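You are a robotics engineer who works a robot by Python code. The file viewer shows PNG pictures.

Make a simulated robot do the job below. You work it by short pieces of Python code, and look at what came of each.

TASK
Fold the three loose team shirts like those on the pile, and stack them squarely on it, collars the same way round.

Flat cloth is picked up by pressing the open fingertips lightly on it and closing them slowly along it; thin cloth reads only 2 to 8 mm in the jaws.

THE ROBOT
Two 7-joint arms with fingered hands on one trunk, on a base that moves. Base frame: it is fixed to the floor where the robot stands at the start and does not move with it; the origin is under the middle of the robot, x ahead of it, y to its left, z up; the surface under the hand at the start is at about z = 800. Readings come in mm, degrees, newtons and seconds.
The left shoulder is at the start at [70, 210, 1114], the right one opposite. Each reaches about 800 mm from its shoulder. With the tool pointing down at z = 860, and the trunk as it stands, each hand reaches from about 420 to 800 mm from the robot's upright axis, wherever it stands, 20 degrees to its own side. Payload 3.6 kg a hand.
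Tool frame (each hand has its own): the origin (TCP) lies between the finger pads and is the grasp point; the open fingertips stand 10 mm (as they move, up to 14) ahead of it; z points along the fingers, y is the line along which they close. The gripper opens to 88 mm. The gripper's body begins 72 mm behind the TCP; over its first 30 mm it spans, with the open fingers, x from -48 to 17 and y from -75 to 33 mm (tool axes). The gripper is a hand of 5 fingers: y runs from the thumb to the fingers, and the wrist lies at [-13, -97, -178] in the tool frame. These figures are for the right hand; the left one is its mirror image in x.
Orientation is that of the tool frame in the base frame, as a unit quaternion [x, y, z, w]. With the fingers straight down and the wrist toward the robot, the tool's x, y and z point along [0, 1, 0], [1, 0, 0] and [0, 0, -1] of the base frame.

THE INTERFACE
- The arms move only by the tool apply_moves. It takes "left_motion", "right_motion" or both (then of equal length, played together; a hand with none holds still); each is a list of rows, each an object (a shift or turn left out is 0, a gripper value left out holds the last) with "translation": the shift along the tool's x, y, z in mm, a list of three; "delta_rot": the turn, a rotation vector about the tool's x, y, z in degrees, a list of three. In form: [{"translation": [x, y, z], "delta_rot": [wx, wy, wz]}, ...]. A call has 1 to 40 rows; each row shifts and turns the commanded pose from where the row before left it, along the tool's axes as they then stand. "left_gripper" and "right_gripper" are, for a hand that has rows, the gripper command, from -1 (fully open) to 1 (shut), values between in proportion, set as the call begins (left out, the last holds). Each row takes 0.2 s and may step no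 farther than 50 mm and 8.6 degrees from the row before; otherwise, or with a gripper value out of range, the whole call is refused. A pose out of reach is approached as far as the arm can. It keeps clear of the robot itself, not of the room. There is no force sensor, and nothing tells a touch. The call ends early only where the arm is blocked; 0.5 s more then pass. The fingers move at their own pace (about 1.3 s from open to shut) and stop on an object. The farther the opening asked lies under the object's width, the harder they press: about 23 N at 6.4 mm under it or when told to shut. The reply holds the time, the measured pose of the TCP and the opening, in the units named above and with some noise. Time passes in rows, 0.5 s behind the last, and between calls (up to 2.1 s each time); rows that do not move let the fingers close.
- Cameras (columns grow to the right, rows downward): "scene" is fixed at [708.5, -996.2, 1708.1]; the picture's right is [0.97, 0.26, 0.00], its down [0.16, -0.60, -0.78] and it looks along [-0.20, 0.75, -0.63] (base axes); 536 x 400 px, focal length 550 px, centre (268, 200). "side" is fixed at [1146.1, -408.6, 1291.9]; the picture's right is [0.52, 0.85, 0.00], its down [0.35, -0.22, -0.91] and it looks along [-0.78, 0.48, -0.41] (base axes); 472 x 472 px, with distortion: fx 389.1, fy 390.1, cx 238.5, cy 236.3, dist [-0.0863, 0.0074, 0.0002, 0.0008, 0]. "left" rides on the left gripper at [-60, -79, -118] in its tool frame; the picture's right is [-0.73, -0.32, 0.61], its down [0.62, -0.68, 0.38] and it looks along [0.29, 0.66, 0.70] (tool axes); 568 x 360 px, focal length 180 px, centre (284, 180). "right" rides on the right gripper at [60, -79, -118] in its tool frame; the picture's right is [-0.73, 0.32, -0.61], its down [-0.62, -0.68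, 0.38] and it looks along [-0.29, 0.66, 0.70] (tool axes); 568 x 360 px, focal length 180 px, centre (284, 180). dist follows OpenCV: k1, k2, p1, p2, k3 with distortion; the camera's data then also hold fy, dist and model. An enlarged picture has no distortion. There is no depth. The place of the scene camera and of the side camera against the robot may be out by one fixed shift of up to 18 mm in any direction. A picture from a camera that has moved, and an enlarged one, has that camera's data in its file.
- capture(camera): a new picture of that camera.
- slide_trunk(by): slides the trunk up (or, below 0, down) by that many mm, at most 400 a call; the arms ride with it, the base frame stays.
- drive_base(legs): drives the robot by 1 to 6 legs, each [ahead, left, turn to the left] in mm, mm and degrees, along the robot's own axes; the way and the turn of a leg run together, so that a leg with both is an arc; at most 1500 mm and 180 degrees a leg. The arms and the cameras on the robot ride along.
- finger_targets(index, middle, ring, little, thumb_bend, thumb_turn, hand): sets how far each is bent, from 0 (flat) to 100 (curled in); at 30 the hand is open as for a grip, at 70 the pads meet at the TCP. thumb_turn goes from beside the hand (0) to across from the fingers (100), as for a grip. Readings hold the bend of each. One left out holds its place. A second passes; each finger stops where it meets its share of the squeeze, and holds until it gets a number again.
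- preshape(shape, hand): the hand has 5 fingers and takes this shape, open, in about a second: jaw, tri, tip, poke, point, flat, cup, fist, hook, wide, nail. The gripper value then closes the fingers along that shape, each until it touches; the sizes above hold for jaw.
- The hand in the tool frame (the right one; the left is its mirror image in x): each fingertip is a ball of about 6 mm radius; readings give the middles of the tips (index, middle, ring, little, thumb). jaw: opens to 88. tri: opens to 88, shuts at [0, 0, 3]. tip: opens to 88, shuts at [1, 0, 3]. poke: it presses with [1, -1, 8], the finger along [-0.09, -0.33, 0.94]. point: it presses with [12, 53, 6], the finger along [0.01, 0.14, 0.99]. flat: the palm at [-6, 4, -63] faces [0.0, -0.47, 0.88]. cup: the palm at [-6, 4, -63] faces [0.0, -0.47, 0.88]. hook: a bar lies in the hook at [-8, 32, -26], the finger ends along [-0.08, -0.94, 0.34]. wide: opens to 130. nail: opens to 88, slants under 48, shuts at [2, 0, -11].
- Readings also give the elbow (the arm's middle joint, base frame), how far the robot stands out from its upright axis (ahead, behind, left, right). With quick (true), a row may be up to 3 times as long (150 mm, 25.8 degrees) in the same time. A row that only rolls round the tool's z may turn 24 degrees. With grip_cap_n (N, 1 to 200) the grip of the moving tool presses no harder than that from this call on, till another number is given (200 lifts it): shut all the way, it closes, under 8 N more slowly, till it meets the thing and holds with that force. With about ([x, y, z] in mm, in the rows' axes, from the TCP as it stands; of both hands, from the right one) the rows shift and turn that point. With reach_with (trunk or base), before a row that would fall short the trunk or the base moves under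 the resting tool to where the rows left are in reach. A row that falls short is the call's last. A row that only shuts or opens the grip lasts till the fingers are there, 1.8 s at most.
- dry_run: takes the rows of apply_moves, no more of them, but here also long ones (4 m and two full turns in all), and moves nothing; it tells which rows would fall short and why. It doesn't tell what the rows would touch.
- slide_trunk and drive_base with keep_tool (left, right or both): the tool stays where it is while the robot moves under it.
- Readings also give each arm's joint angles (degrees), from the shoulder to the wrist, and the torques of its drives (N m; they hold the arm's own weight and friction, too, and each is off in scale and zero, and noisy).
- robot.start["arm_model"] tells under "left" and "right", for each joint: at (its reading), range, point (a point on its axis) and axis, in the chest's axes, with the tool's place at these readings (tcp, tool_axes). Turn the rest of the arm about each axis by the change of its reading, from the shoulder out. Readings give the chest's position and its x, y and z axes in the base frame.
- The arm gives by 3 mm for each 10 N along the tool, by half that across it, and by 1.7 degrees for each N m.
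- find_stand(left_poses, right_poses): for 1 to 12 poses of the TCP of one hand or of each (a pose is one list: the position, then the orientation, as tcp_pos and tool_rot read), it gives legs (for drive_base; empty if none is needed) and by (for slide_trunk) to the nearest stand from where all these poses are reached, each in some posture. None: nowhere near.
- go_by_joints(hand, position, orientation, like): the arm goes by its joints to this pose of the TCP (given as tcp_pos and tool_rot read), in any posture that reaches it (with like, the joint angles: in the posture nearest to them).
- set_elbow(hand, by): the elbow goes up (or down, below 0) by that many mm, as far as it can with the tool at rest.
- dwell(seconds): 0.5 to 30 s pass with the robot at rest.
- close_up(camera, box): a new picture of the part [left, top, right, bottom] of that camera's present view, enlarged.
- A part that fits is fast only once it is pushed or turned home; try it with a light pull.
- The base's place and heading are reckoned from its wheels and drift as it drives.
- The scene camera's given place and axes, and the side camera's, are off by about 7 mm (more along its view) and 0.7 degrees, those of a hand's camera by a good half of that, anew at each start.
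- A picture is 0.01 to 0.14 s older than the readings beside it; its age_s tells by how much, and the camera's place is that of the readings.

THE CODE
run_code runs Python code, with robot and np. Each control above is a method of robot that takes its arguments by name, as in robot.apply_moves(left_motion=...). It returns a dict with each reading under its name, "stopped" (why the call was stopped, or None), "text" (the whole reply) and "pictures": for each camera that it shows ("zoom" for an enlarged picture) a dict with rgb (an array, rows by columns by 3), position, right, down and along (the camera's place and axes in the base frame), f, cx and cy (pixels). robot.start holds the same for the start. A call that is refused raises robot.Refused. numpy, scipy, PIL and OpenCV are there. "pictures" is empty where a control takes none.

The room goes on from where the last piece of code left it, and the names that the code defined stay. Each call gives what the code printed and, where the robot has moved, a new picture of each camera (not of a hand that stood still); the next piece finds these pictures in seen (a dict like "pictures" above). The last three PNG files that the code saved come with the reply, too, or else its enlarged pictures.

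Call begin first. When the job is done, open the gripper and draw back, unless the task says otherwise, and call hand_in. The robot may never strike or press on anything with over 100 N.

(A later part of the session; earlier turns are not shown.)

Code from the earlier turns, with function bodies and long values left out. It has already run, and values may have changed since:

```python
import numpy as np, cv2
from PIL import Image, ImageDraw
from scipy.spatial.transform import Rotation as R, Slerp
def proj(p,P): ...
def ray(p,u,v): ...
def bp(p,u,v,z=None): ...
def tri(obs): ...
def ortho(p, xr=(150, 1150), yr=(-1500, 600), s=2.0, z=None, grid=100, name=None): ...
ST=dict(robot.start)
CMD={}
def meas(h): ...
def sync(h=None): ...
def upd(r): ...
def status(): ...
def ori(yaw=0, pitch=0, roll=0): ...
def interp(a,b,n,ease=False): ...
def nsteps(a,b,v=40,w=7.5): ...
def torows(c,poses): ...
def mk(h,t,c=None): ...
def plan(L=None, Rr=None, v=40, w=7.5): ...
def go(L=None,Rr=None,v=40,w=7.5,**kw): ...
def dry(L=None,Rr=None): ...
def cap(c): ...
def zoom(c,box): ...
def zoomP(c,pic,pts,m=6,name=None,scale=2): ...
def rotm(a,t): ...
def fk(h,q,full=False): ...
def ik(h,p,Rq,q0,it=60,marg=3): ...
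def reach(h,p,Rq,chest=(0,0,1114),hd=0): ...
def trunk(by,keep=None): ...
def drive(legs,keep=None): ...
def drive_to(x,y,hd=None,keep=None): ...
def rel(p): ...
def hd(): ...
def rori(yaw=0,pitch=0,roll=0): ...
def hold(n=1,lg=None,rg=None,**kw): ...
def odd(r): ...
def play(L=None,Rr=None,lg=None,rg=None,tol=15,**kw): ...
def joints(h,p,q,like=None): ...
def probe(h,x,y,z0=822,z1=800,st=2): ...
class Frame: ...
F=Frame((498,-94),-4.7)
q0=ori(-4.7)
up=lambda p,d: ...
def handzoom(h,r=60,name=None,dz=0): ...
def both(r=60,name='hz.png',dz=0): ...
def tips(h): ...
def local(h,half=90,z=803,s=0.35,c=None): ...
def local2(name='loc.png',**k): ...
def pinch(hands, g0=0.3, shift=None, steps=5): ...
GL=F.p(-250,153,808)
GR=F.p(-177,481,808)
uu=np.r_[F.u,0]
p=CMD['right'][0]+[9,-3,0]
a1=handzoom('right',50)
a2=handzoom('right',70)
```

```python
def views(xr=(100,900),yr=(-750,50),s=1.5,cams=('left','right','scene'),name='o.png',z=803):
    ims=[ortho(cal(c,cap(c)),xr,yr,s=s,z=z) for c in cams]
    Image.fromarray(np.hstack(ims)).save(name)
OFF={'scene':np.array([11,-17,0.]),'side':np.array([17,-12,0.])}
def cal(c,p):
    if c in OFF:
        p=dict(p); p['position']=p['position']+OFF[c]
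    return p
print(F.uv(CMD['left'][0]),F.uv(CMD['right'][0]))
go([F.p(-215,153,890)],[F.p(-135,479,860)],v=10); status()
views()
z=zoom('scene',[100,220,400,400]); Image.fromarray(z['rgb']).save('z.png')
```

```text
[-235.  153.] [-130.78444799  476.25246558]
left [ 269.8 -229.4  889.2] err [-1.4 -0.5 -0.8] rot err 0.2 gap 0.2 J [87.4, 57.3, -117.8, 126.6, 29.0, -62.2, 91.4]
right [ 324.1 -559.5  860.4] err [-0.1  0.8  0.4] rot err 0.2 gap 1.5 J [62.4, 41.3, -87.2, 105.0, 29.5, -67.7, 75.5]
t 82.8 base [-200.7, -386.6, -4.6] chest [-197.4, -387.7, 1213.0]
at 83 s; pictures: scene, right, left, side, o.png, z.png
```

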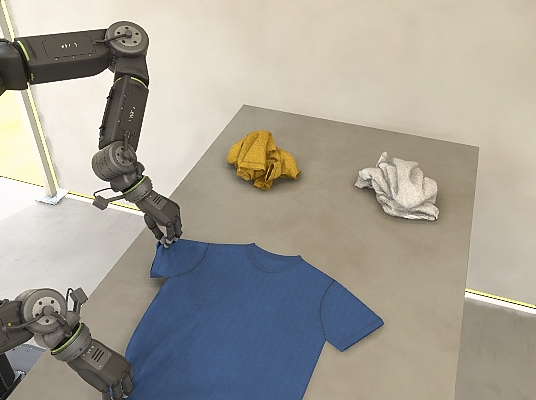

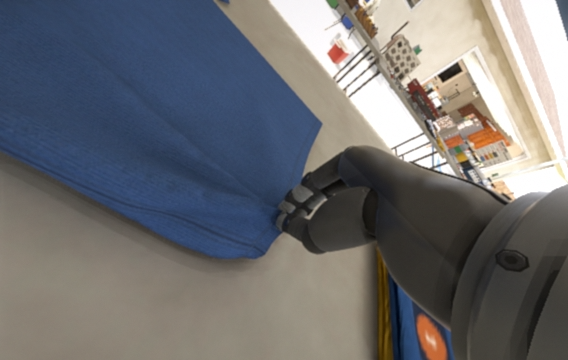

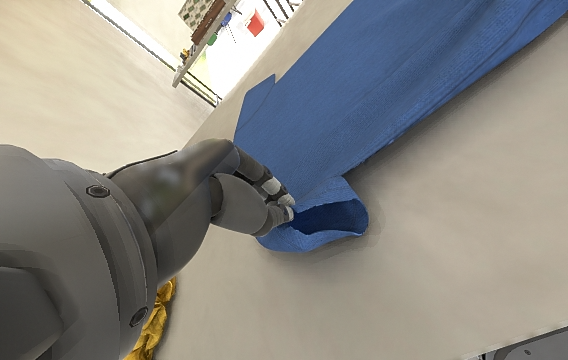

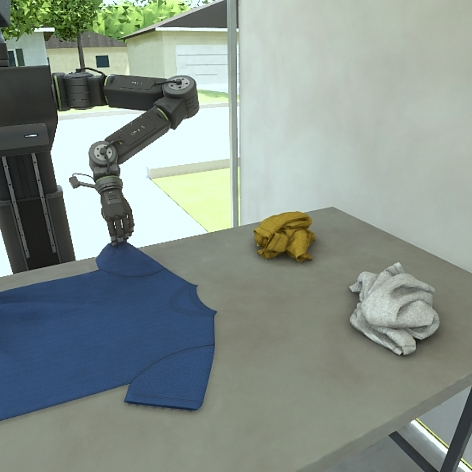

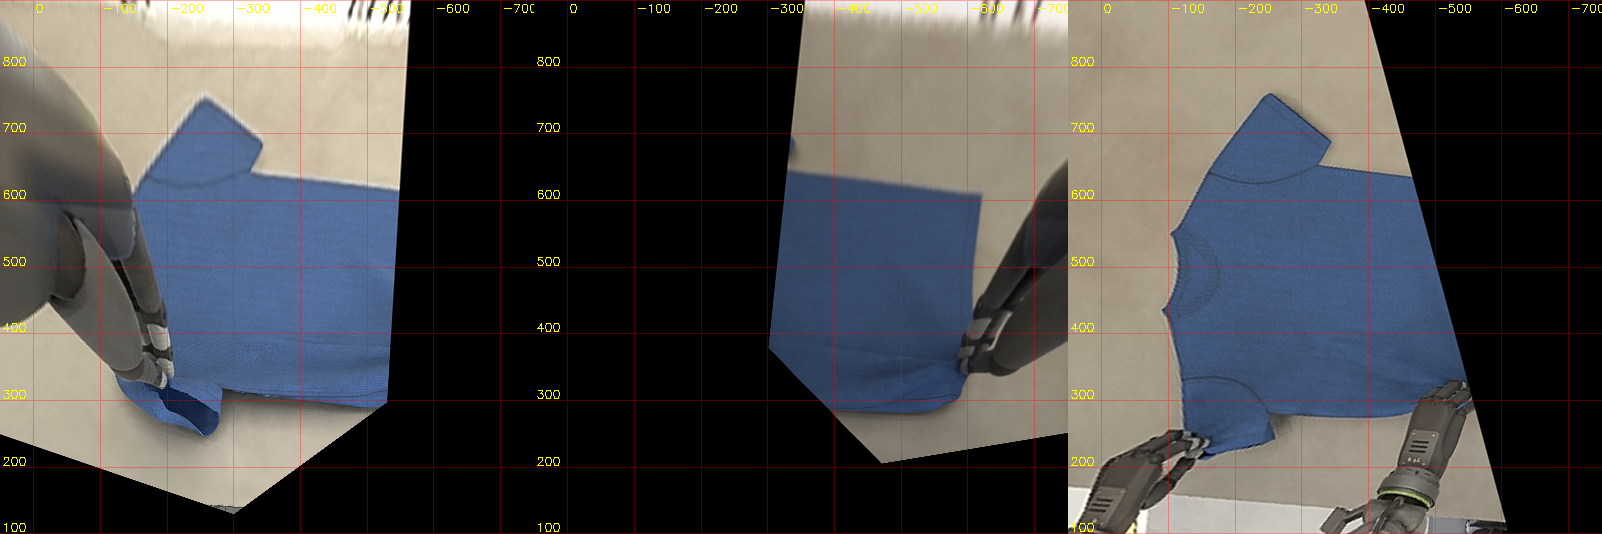

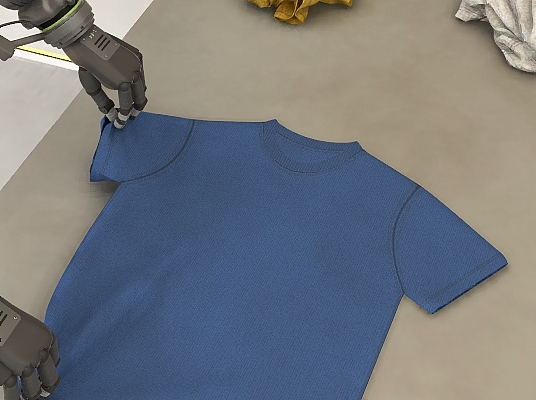

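```python
go([F.p(-232,153,850)],[[305,-558,822]],v=10)
hold(2,rg=0.5);hold(2,rg=0.0)
go(Rr=[[300,-570,900]],v=20); status()
a=local('right',half=130,s=0.5,c=(320,-540,0))
Image.fromarray(a).save('loc.png')
views()
```

```text
left [ 254.1 -226.8  850.3] err [-0.1  0.7  0.3] rot err 0.2 gap 0.2 J [80.6, 56.5, -118.7, 125.3, 20.8, -61.8, 95.7]
right [ 298.9 -570.2  900. ] err [-1.1 -0.2  0. ] rot err 0.2 gap 43.6 J [64.5, 46.6, -85.1, 114.8, 32.4, -73.1, 75.5]
t 88.0 base [-200.7, -386.6, -4.6] chest [-197.6, -387.7, 1212.7]
at 88 s; pictures: scene, right, left, side, loc.png, o.png
```

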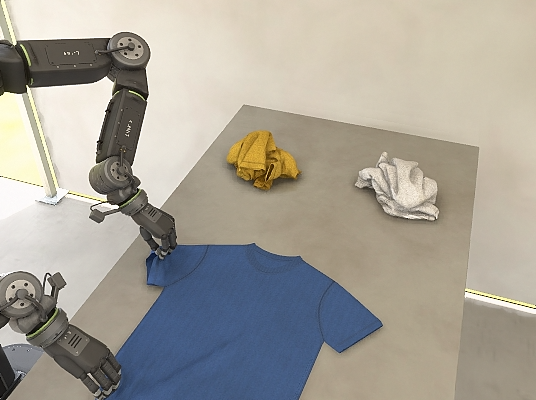

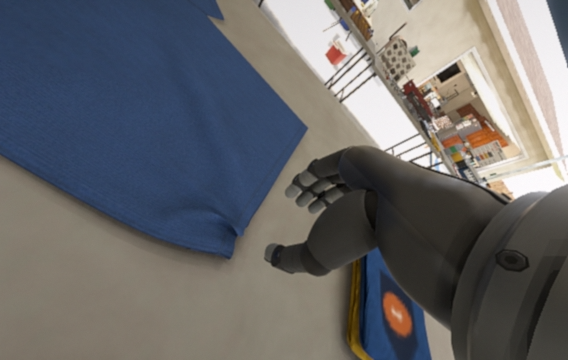

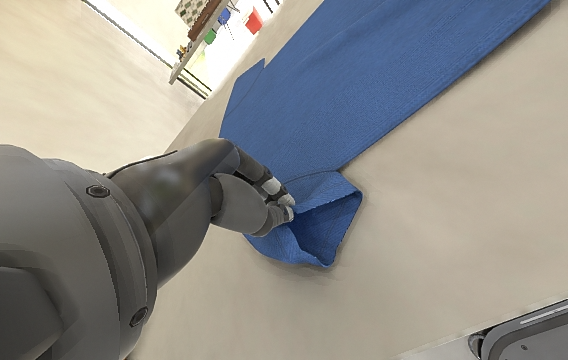

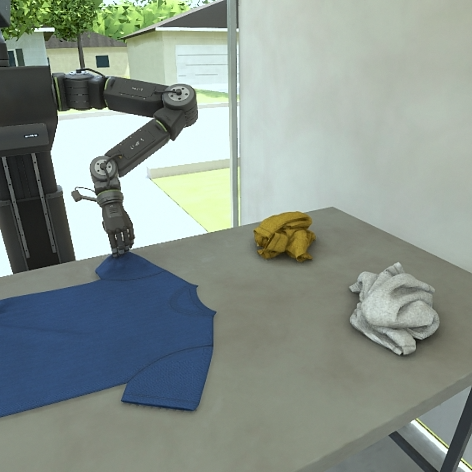

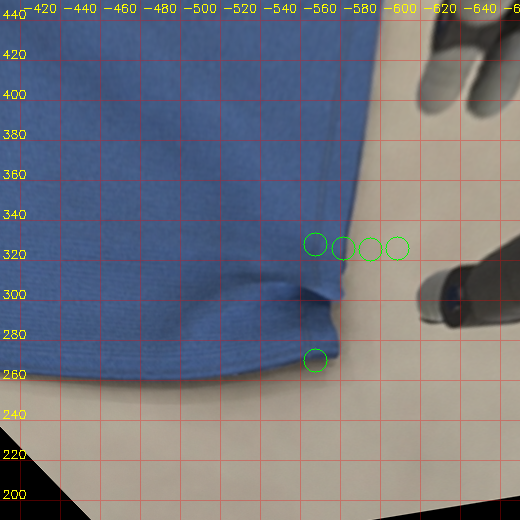

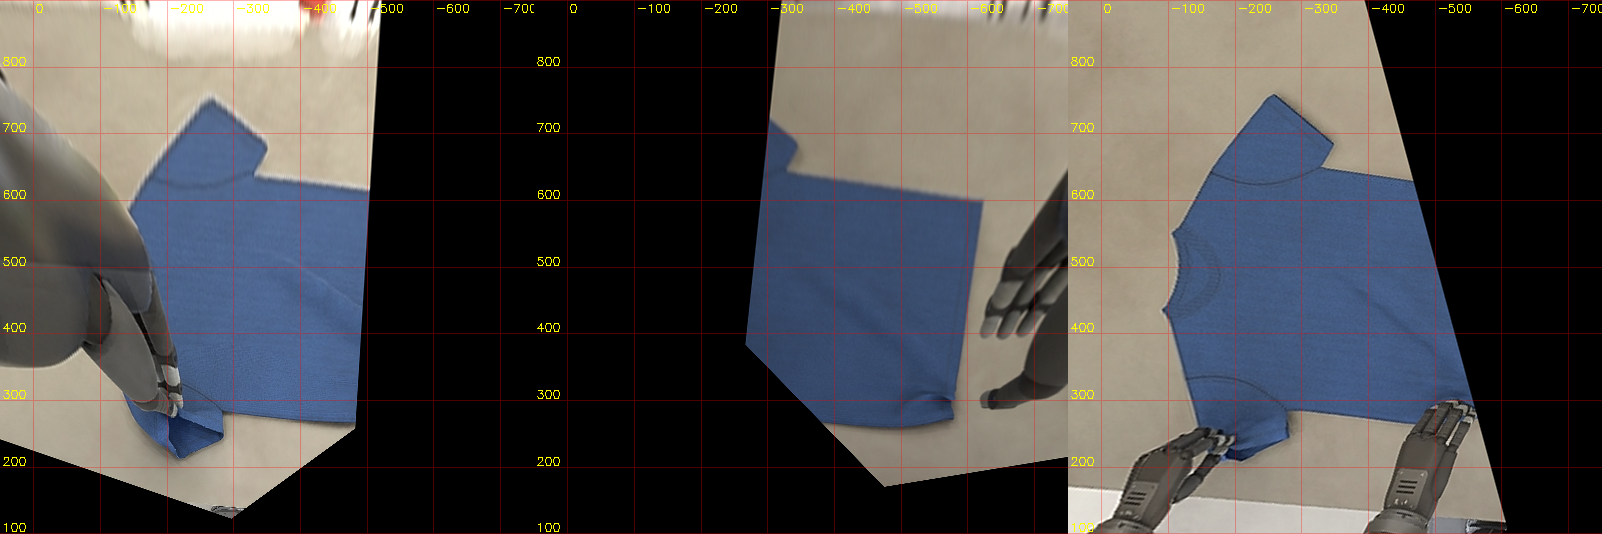

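```python
qR=ori(83)
W=[([282,-560,900],qR),[282,-560,810],[245,-556,810],[340,-565,900],[420,-575,815]]
print(dry(Rr=W)['text'])
go(Rr=[([278,-558,850],qR)],rg=0.7); status(); print(tips('right').round(1))
Image.fromarray(local('right')).save('loc.png')
```

```text
every row is in reach
right fingertips at the last pose, as now bent (base frame): [[448.0, -573.0, 812.0], [447.0, -587.0, 812.0], [446.0, -601.0, 815.0], [447.0, -614.0, 825.0], [391.0, -573.0, 813.0]]
left [ 254.2 -226.9  850.3] err [-0.   0.6  0.3] rot err 0.2 gap 0.2 J [80.5, 56.5, -118.7, 125.3, 20.7, -61.8, 95.7]
right [ 276.2 -558.4  850.5] err [-1.8 -0.4  0.5] rot err 0.4 gap 14.2 J [68.5, 46.1, -92.7, 90.1, 106.9, -47.3, -58.0]
t 90.8 base [-200.7, -386.6, -4.6] chest [-197.3, -387.8, 1213.1]
[[ 272.1 -544.4  847.5]
 [ 286.8 -546.7  847.6]
 [ 300.  -547.9  849.5]
 [ 313.4 -548.1  860.1]
 [ 275.1 -571.7  848.1]]
at 91 s; pictures: scene, right, side, loc.png
```

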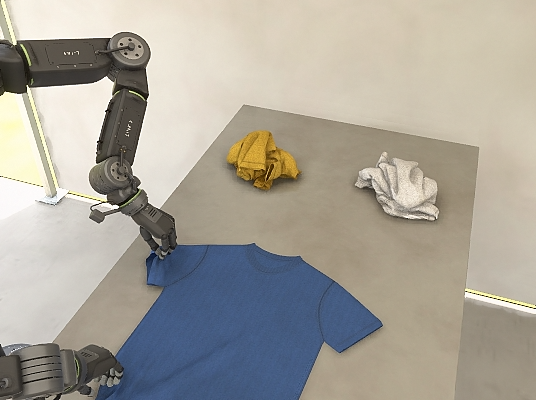

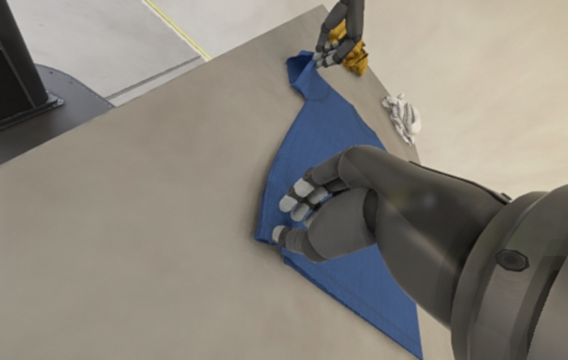

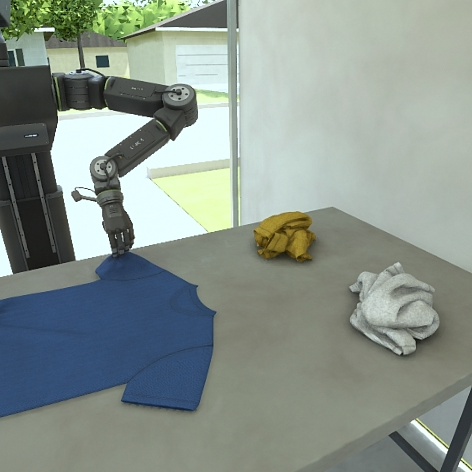

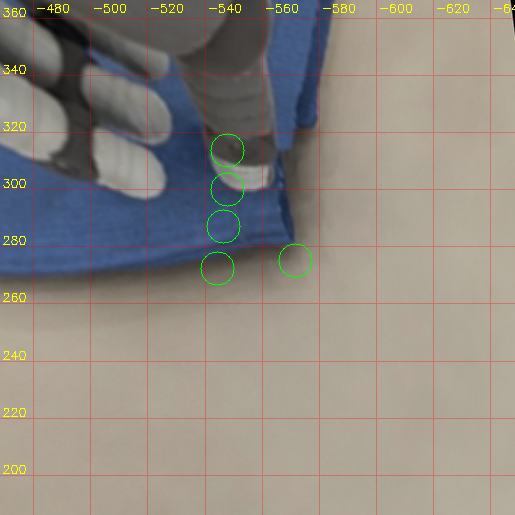

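```python
go(Rr=[[277,-556,830],[275,-556,812]],v=8); status()
go(Rr=[[245,-556,812]],v=6); status()
go(Rr=[[245,-556,890]],v=20)
Image.fromarray(local('right',half=130,s=0.5,c=(300,-540,0))).save('loc.png')
views()
```

```text
left [ 254.1 -226.9  850.4] err [-0.1  0.6  0.4] rot err 0.2 gap 0.2 J [80.3, 56.4, -118.8, 125.1, 20.4, -61.6, 95.9]
right [ 273.5 -556.7  812.1] err [-1.5 -0.7  0.1] rot err 0.3 gap 14.2 J [64.4, 43.5, -93.4, 85.4, 107.0, -44.3, -62.0]
t 92.4 base [-200.7, -386.6, -4.6] chest [-197.5, -387.3, 1215.9]
left [ 254.2 -226.9  850.4] err [-0.   0.6  0.4] rot err 0.2 gap 0.2 J [80.3, 56.3, -118.8, 125.0, 20.4, -61.6, 95.9]
right [ 244.  -555.4  811.2] err [-1.   0.6 -0.8] rot err 0.3 gap 14.3 J [63.7, 47.7, -94.9, 93.4, 102.7, -41.4, -57.2]
t 94.0 base [-200.7, -386.6, -4.6] chest [-197.5, -387.4, 1215.9]
at 95 s; pictures: scene, right, side, loc.png, o.png
```

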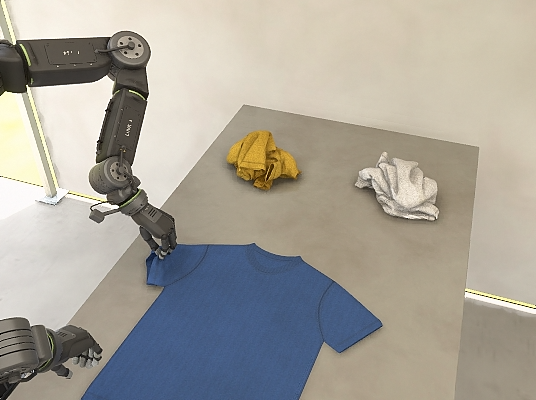

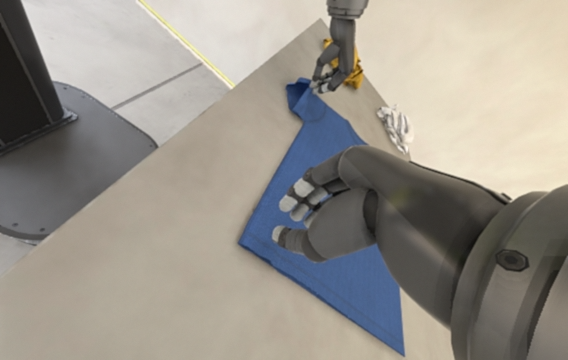

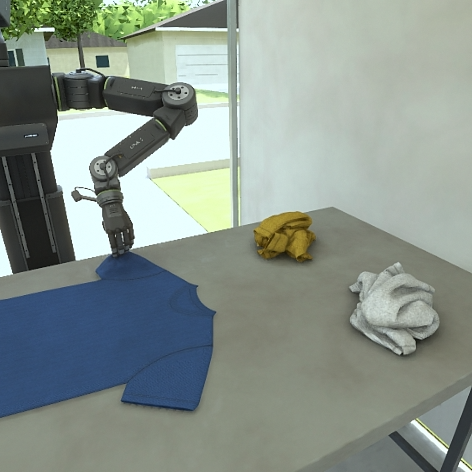

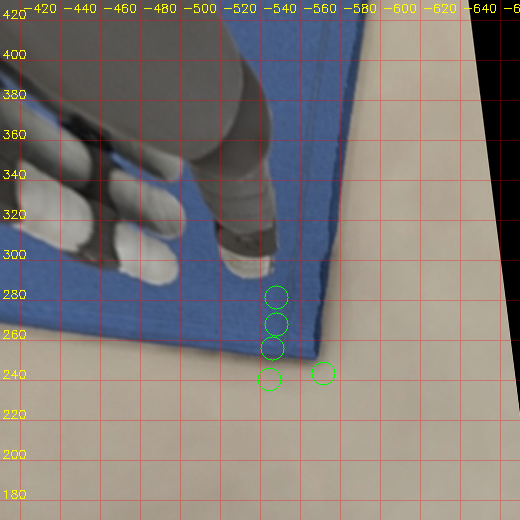

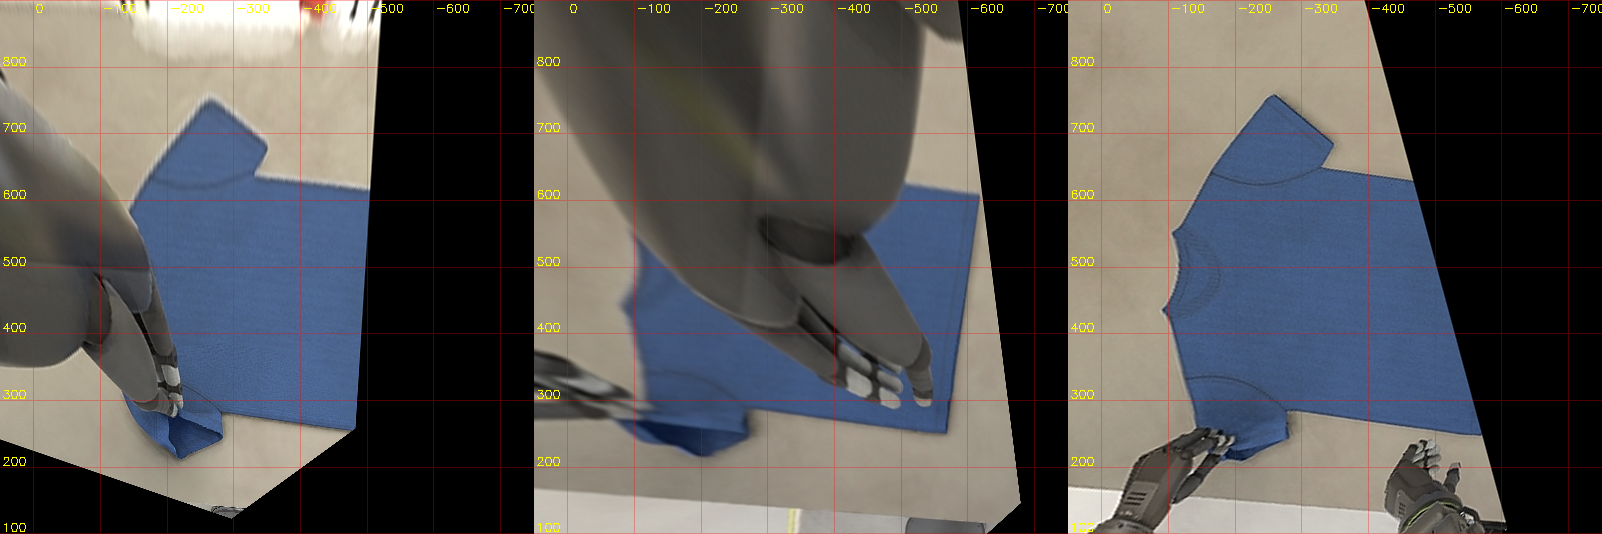

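```python
F=Frame((493,-98),-7.5); uu=np.r_[F.u,0]; vv=np.r_[F.v,0]
print(F.uv([250,-568]),F.uv([607,-618]))
def pinch(hands,g0=0.3,shift=None,steps=6):
    st={h:CMD[h] for h in hands}
    for i in range(1,steps+1):
        g=g0+(0.95-g0)*i/steps
        f=min(1,(i+0.5)/steps)
        P={h:[(st[h][0]+(np.array(shift[h]) if shift else 0)*f,st[h][1])] for h in hands}
        play(P.get('left'),P.get('right'),lg=g if 'left' in hands else None,rg=g if 'right' in hands else None)
    hold(2,lg=1 if 'left' in hands else None,rg=1 if 'right' in hands else None)
    print({h:ST[h+'_finger_gap'] for h in hands})
qR=ori(82.5)
GR=F.p(-167,462,809)
go(Rr=[(up(GR,30),qR)],rg=0.2); go(Rr=[GR],v=8); print(tips('right').round(1))
pinch(['right'],0.2,{'right':-vv*12},steps=5); status()
a1=handzoom('right',50)
go(Rr=[up(CMD['right'][0],30)+uu*6],v=8); status()
a2=handzoom('right',70)
Image.fromarray(np.hstack([a1['rgb'],a2['rgb']])).save('h1.png')
```

```text
[-179.57379097  497.69694956] [180.89833415 500.671342  ]
[[ 264.2 -510.6  808. ]
 [ 278.5 -512.9  808.3]
 [ 292.7 -513.2  809.9]
 [ 305.1 -513.9  820.3]
 [ 264.5 -559.5  809.2]]
{'right': 2.4}
left [ 252.6 -226.7  849.7] err [-1.6  0.8 -0.3] rot err 0.2 gap 0.2 J [81.7, 56.1, -120.1, 125.3, 20.7, -61.5, 96.6]
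right [ 268.6 -522.7  809.7] err [-0.1 -0.3  0.7] rot err 0.0 gap 2.4 J [66.3, 40.6, -96.7, 88.0, 103.7, -40.7, -54.7]
t 103.0 base [-200.7, -386.6, -4.6] chest [-198.7, -387.4, 1213.0]
left [ 253.  -226.8  849.6] err [-1.2  0.7 -0.4] rot err 0.2 gap 0.2 J [81.8, 56.1, -120.1, 125.4, 20.7, -61.6, 96.6]
right [ 273.6 -522.9  838.7] err [-1.   0.2 -0.3] rot err 0.2 gap 1.7 J [69.0, 41.9, -95.6, 90.5, 103.4, -43.4, -52.0]
t 104.4 base [-200.7, -386.6, -4.6] chest [-196.3, -387.8, 1211.0]
at 104 s; pictures: scene, right, side, h1.png
```

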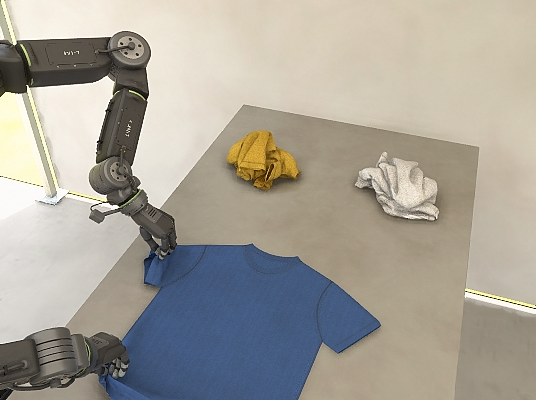

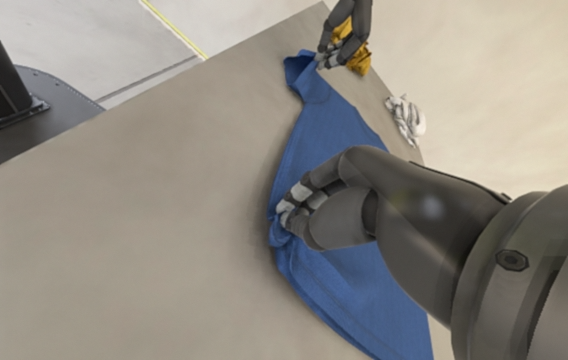

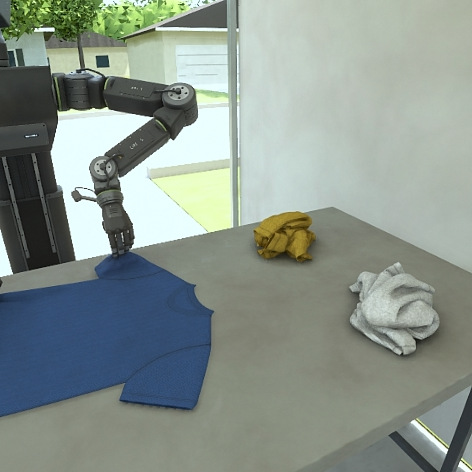

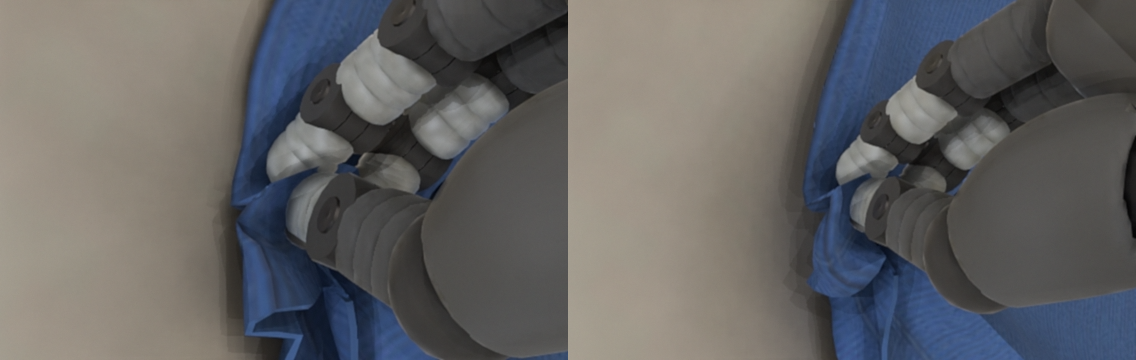

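```python
def arc(F,uf,Rad,v,th,sgn=1,k=0.9,z0=812):
    # sgn=+1: from the -u side over to +u
    t=np.radians(th); return F.p(uf-sgn*Rad*np.cos(t),v,z0+k*Rad*np.sin(t))
def rolled(q,F,a): return R.from_rotvec(np.r_[-F.v,0]*np.radians(a))*q
ths=[30,45,60,75,90,105,120]
L=[(arc(F,-98,128,157,t),q0) for t in ths]
Rr=[(arc(F,-98,60,452,t,k=0.95,z0=815),rolled(qR,F,t/180*30)) for t in ths]
print(dry(L,Rr)['text'])
go(L,Rr,v=12); status()
views()
```

```text
every row is in reach
left fingertips at the last pose, as now bent (base frame): [[444.0, -254.0, 909.0], [444.0, -241.0, 909.0], [440.0, -227.0, 912.0], [443.0, -215.0, 922.0], [435.0, -247.0, 911.0]]
right fingertips at the last pose, as now bent (base frame): [[360.0, -530.0, 863.0], [375.0, -531.0, 857.0], [388.0, -538.0, 856.0], [403.0, -539.0, 861.0], [366.0, -538.0, 864.0]]
left [ 437.  -249.2  914.7] err [-1.8  0.   2.9] rot err 0.2 gap 0.2 J [91.0, 39.1, -113.6, 88.3, 53.5, -47.2, 69.8]
right [ 367.6 -536.   863.8] err [ 1.   1.3 -0.6] rot err 0.1 gap 1.4 J [77.2, 6.6, -125.4, 17.9, 162.8, -80.5, -83.5]
t 109.8 base [-200.7, -386.6, -4.6] chest [-197.1, -387.1, 1212.3]
at 110 s; pictures: scene, right, left, side, o.png
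```

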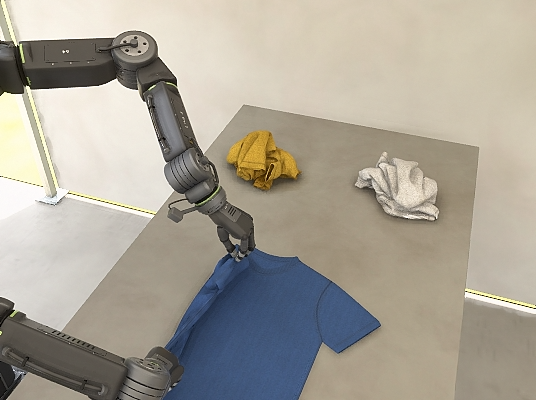

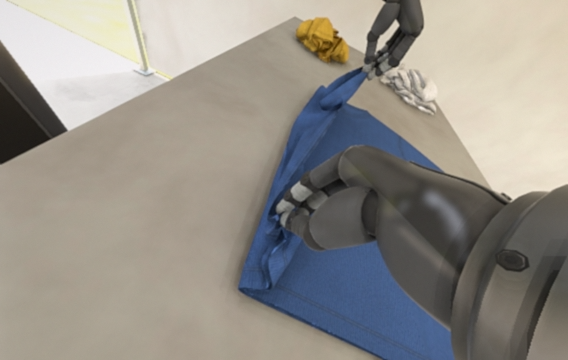

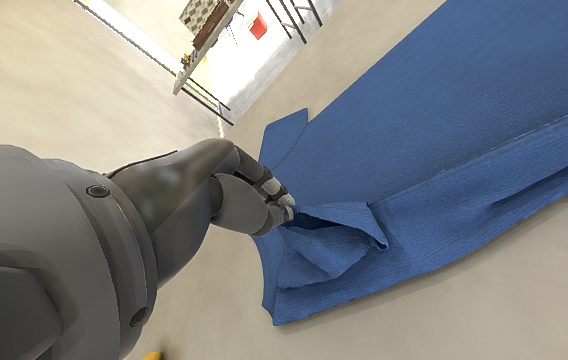

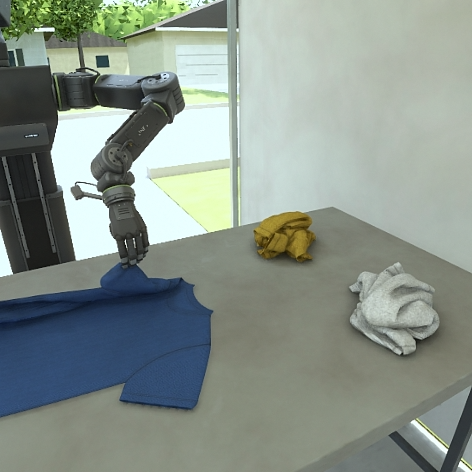

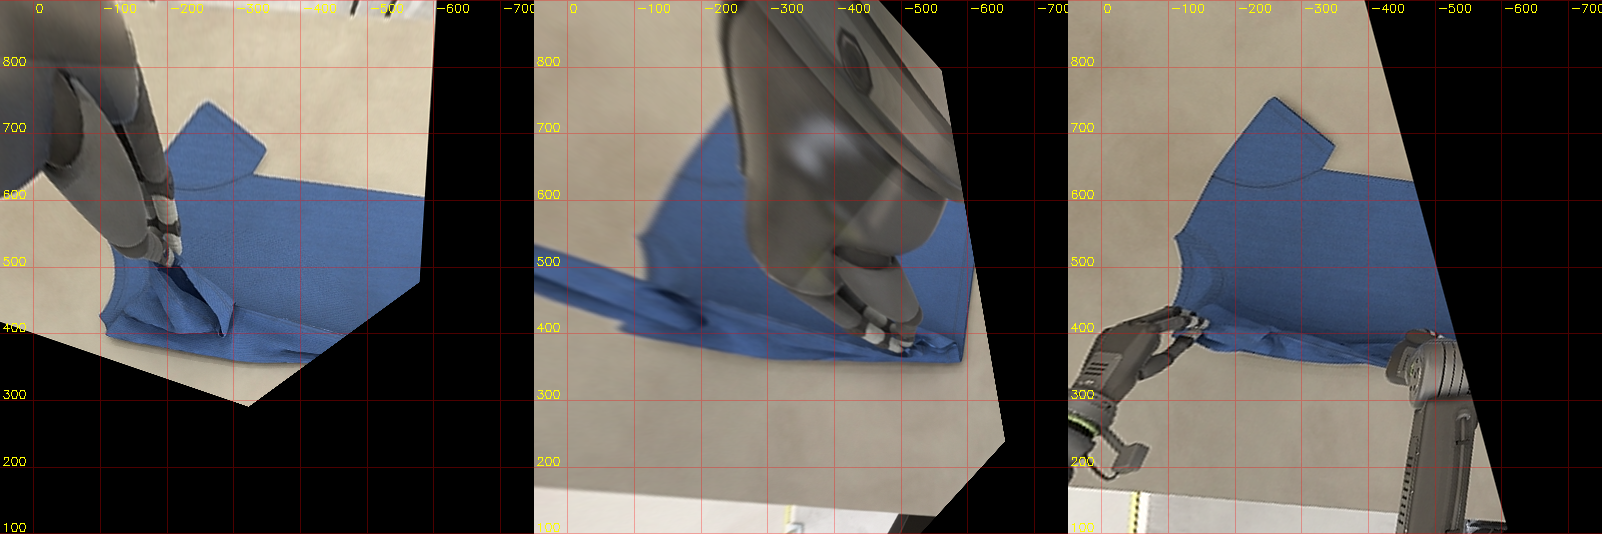

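```python
a,b=both(110,'h1.png')
z=zoom('side',[0,240,240,400]); Image.fromarray(z['rgb']).resize((944,944*z['rgb'].shape[0]//z['rgb'].shape[1])).save('z.png')
```

```text
at 110 s; pictures: h1.png, z.png
```

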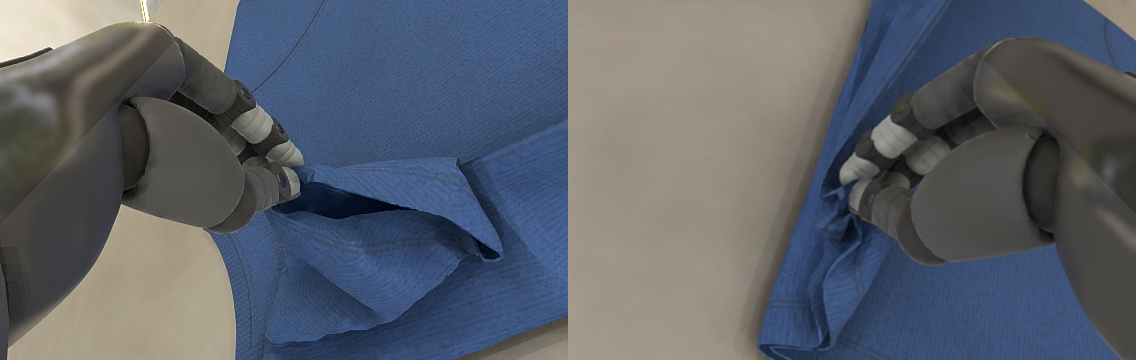

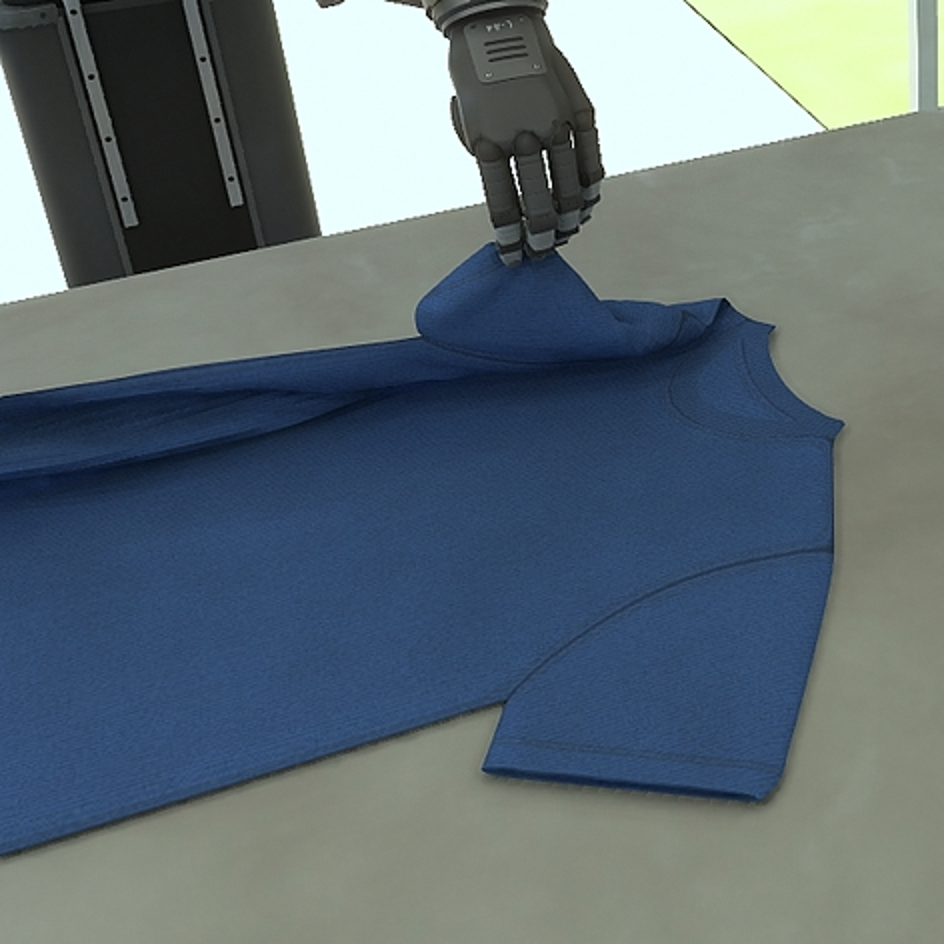

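```python
L=[F.p(-12,157,897),F.p(15,157,865),F.p(35,157,828)]
Rr=[(F.p(-66,452,852),rolled(qR,F,14)),(F.p(-58,454,838),rolled(qR,F,8)),(F.p(-50,456,826),rolled(qR,F,3))]
print(dry(L,Rr)['text'])
go(L,Rr,v=10); status()
def overlay(im,F,xr,yr,s,us=(-98,0,98),vs=(0,250,500)):
    f=lambda P:(int(round((yr[1]-P[1])/s)),int(round((xr[1]-P[0])/s)))
    for u in us: cv2.line(im,f(F.p(u,vs[0]-20,0)),f(F.p(u,vs[-1]+20,0)),(0,255,0),1)
    for v in vs: cv2.line(im,f(F.p(us[0]-20,v,0)),f(F.p(us[-1]+20,v,0)),(0,255,0),1)
def views(xr=(200,800),yr=(-700,0),s=1.4,cams=('left','right','scene'),name='o.png',z=803,Fr=None,**k):
    ims=[ortho(cal(c,cap(c)),xr,yr,s=s,z=z) for c in cams]
    if Fr is not None:
        for im in ims: overlay(im,Fr,xr,yr,s,**k)
    Image.fromarray(np.hstack(ims)).save(name)
views(Fr=F); a,b=both(110,'h1.png')
```

```text
every row is in reach
left fingertips at the last pose, as now bent (base frame): [[512.0, -263.0, 826.0], [512.0, -250.0, 826.0], [509.0, -235.0, 829.0], [512.0, -224.0, 839.0], [504.0, -256.0, 828.0]]
right fingertips at the last pose, as now bent (base frame): [[378.0, -536.0, 823.0], [394.0, -537.0, 822.0], [406.0, -545.0, 824.0], [420.0, -546.0, 833.0], [384.0, -544.0, 825.0]]
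left [ 504.8 -260.1  828.1] err [-2.4 -1.9  0.1] rot err 0.2 gap 0.2 J [78.2, 22.2, -112.9, 52.5, 64.5, -33.2, 53.9]
right [ 383.6 -544.9  824. ] err [-0.3 -1.3 -2. ] rot err 0.3 gap 1.4 J [74.9, 20.0, -107.7, 43.1, 139.2, -55.8, -84.5]
t 113.0 base [-200.7, -386.6, -4.6] chest [-194.7, -388.1, 1214.5]
at 113 s; pictures: scene, right, left, side, o.png, h1.png
```

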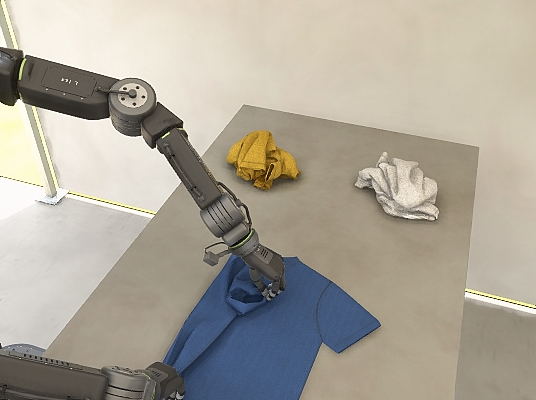

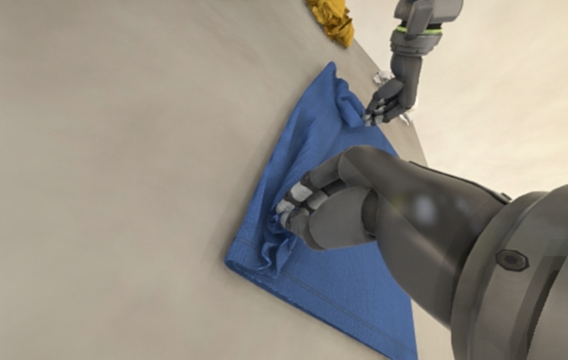

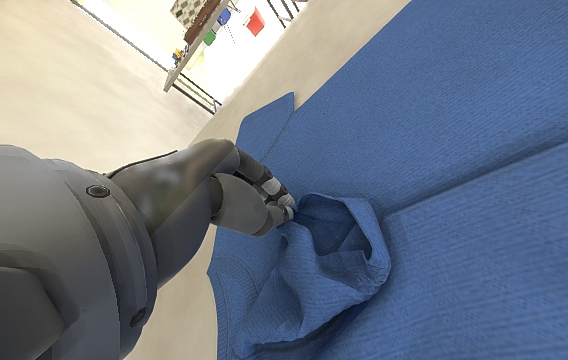

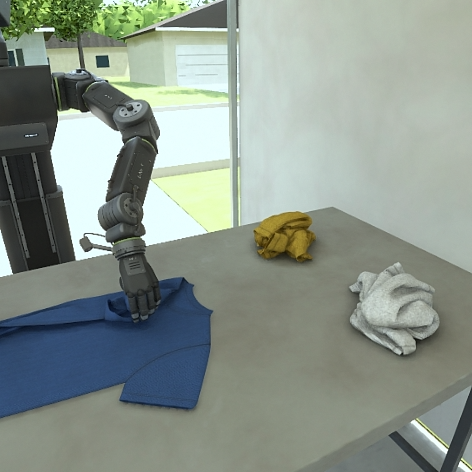

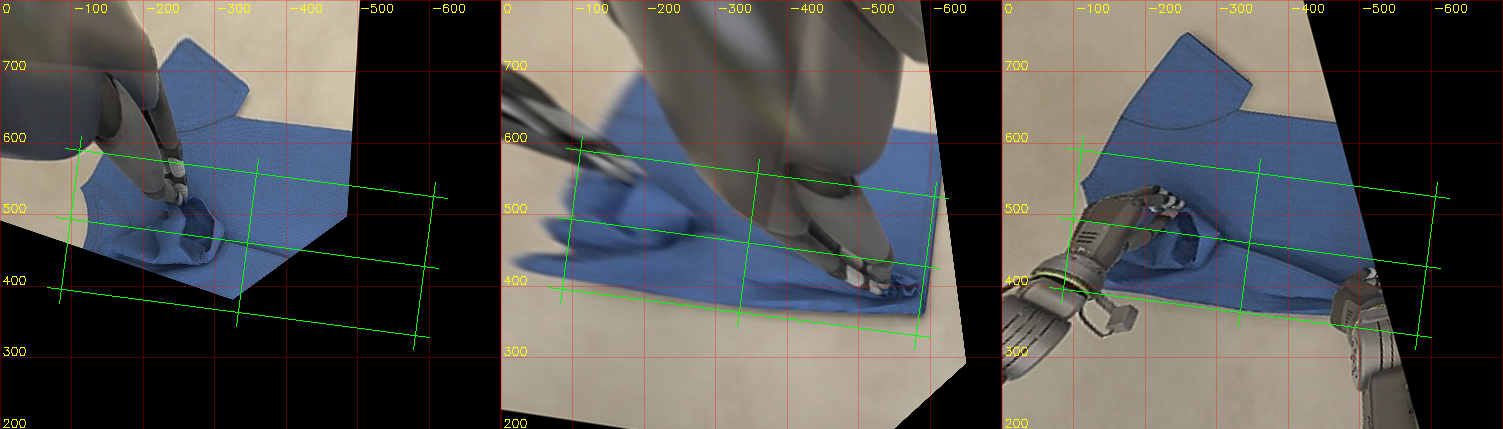

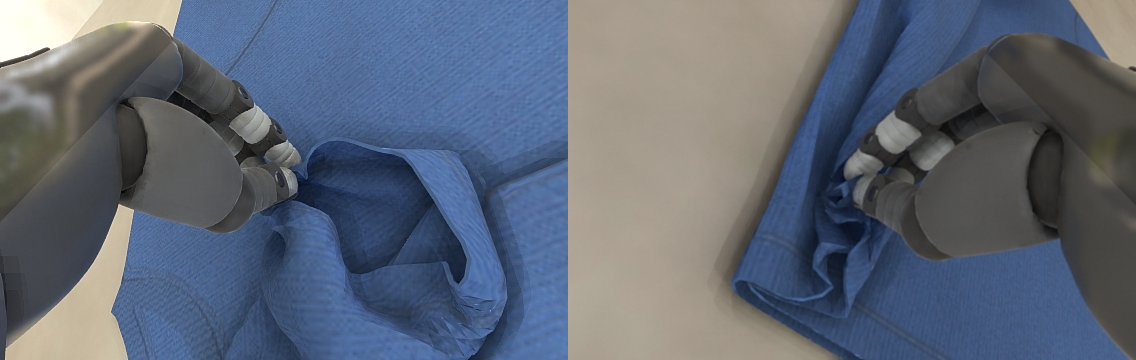

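```python
go(Rr=[(F.p(-75,460,832),qR),F.p(-105,462,830)],v=8)
a=handzoom('right',110)
go(Rr=[F.p(-75,462,824),F.p(-60,462,820)],v=8)
b=handzoom('right',110)
Image.fromarray(np.hstack([a['rgb'],b['rgb']])).save('h1.png')
hold(2,lg=0.5,rg=0.5)
go([up(CMD['left'][0],60)],[up(CMD['right'][0],60)],v=15)
LOOKL=lambda:(rel([520,260,1050]),rori(0)); LOOKR=lambda:(rel([520,-260,1050]),rori(0))
go([LOOKL()],[LOOKR()]); status()
views(Fr=F)
```

```text
left [ 336.9 -168.9 1050.5] err [-1.6  0.2  0.5] rot err 0.3 gap 22.6 J [110.7, 66.0, -111.5, 118.9, 64.2, -62.3, 60.2]
right [ 296.5 -687.1 1049.4] err [-0.3  0.4 -0.6] rot err 0.4 gap 22.8 J [119.5, 64.1, -122.6, 118.9, 65.0, -57.9, 63.3]
t 123.5 base [-200.7, -386.6, -4.6] chest [-197.8, -387.9, 1215.3]
at 124 s; pictures: scene, right, left, side, h1.png, o.png
```

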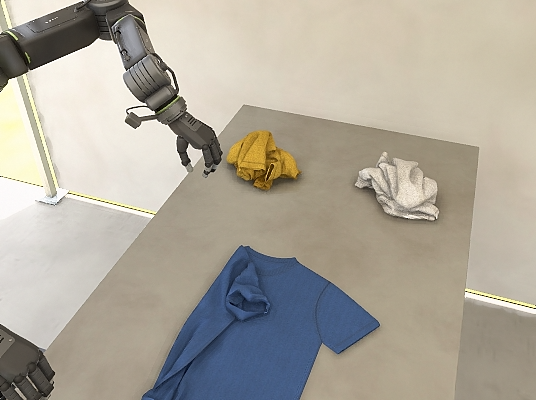

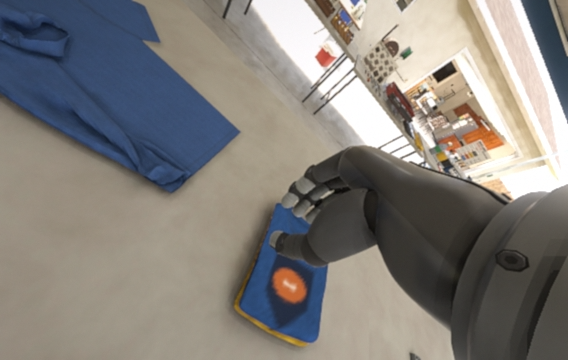

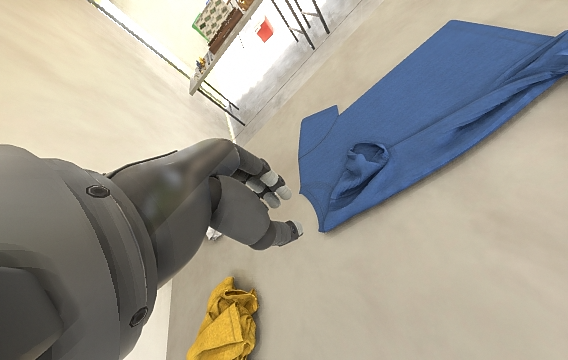

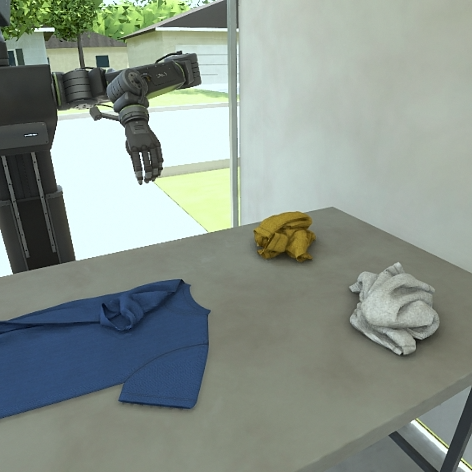

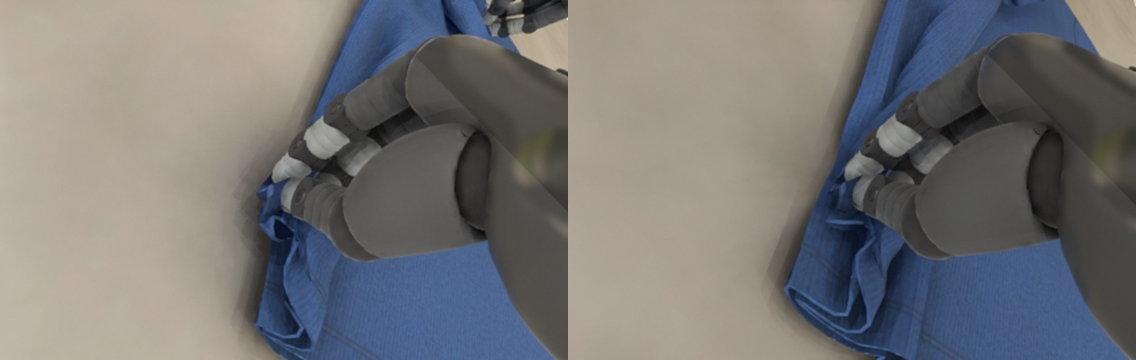

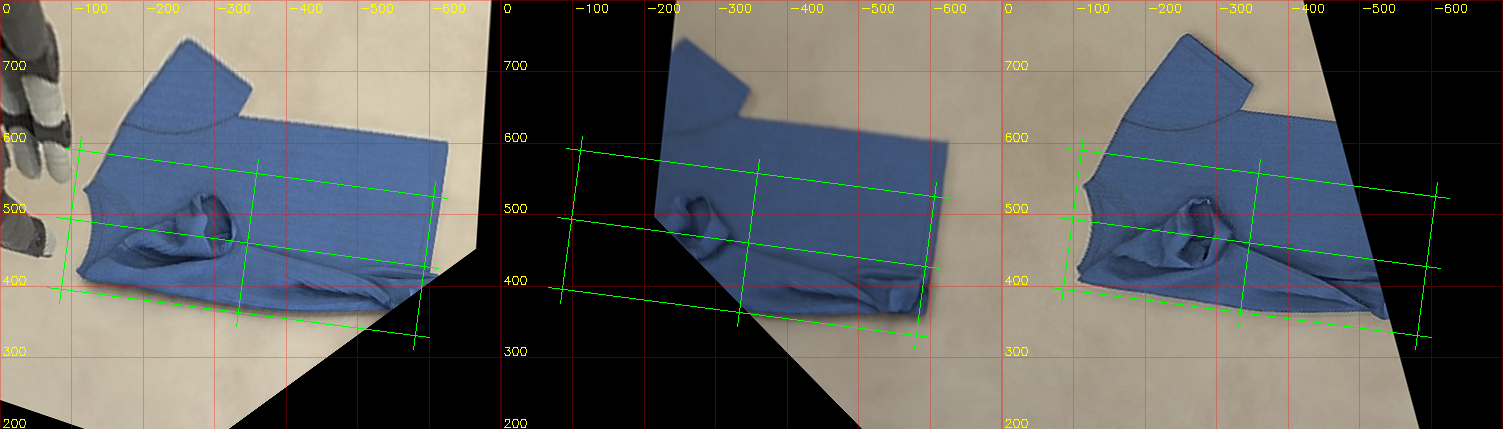

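```python
def addgrid(im,xr,yr,s,grid=50):
    ov=im.copy()
    gx=range(int(np.ceil(xr[0]/grid))*grid,int(xr[1])+1,grid); gy=range(int(np.ceil(yr[0]/grid))*grid,int(yr[1])+1,grid)
    for x in gx: r=int(round((xr[1]-x)/s)); cv2.line(ov,(0,r),(im.shape[1],r),(255,0,0),1)
    for y in gy: c=int(round((yr[1]-y)/s)); cv2.line(ov,(c,0),(c,im.shape[0]),(255,0,0),1)
    im=cv2.addWeighted(im,0.75,ov,0.25,0)
    for x in gx: r=int(round((xr[1]-x)/s)); cv2.putText(im,str(x),(2,r-2),cv2.FONT_HERSHEY_SIMPLEX,0.4,(255,255,0),1)
    for y in gy: c=int(round((yr[1]-y)/s)); cv2.putText(im,str(y),(c+2,12),cv2.FONT_HERSHEY_SIMPLEX,0.4,(255,255,0),1)
    return im
def mosaic(c,xr,yr,s=0.8,z=803,n=(2,2),gamma=0.8,grid=50):
    pic=cap(c); H,W=pic['rgb'].shape[:2]
    xs=np.arange(xr[1],xr[0],-s); ys=np.arange(yr[1],yr[0],-s); Y,X=np.meshgrid(ys,xs); P=np.stack([X,Y,np.full_like(X,z)],-1)
    uv=proj(cal(c,pic),P); ok=np.isfinite(uv[...,0])&(uv[...,0]>0)&(uv[...,0]<W)&(uv[...,1]>0)&(uv[...,1]<H)
    out=np.zeros(X.shape+(3,),np.uint8)
    u0,u1,v0,v1=uv[ok][:,0].min(),uv[ok][:,0].max(),uv[ok][:,1].min(),uv[ok][:,1].max()
    us=np.linspace(u0,u1,n[0]+1);vs=np.linspace(v0,v1,n[1]+1)
    for i in range(n[0]):
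        for j in range(n[1]):
            m=ok&(uv[...,0]>=us[i])&(uv[...,0]<=us[i+1])&(uv[...,1]>=vs[j])&(uv[...,1]<=vs[j+1])
            if m.sum()<50: continue
            zz=cal(c,zoom(c,[max(0,us[i]-4),max(0,vs[j]-4),min(W,us[i+1]+4),min(H,vs[j+1]+4)]))
            w=np.nan_to_num(proj(zz,P),nan=-10)-0.5
            im=cv2.remap(np.ascontiguousarray(zz['rgb']),w[...,0].astype(np.float32),w[...,1].astype(np.float32),cv2.INTER_LINEAR,borderMode=cv2.BORDER_REPLICATE)
            out[m]=im[m]
    out=(255*(out/255.)**gamma).astype(np.uint8)
    return addgrid(out,xr,yr,s,grid) if grid else out
def save(im,name='m.png'): Image.fromarray(im).save(name)
go([(rel([560,150,1030]),rori(0,-5))])
save(mosaic('left',(300,780),(-680,-60),s=0.65))
```

```text
at 125 s; pictures: scene, left, side, m.png
```

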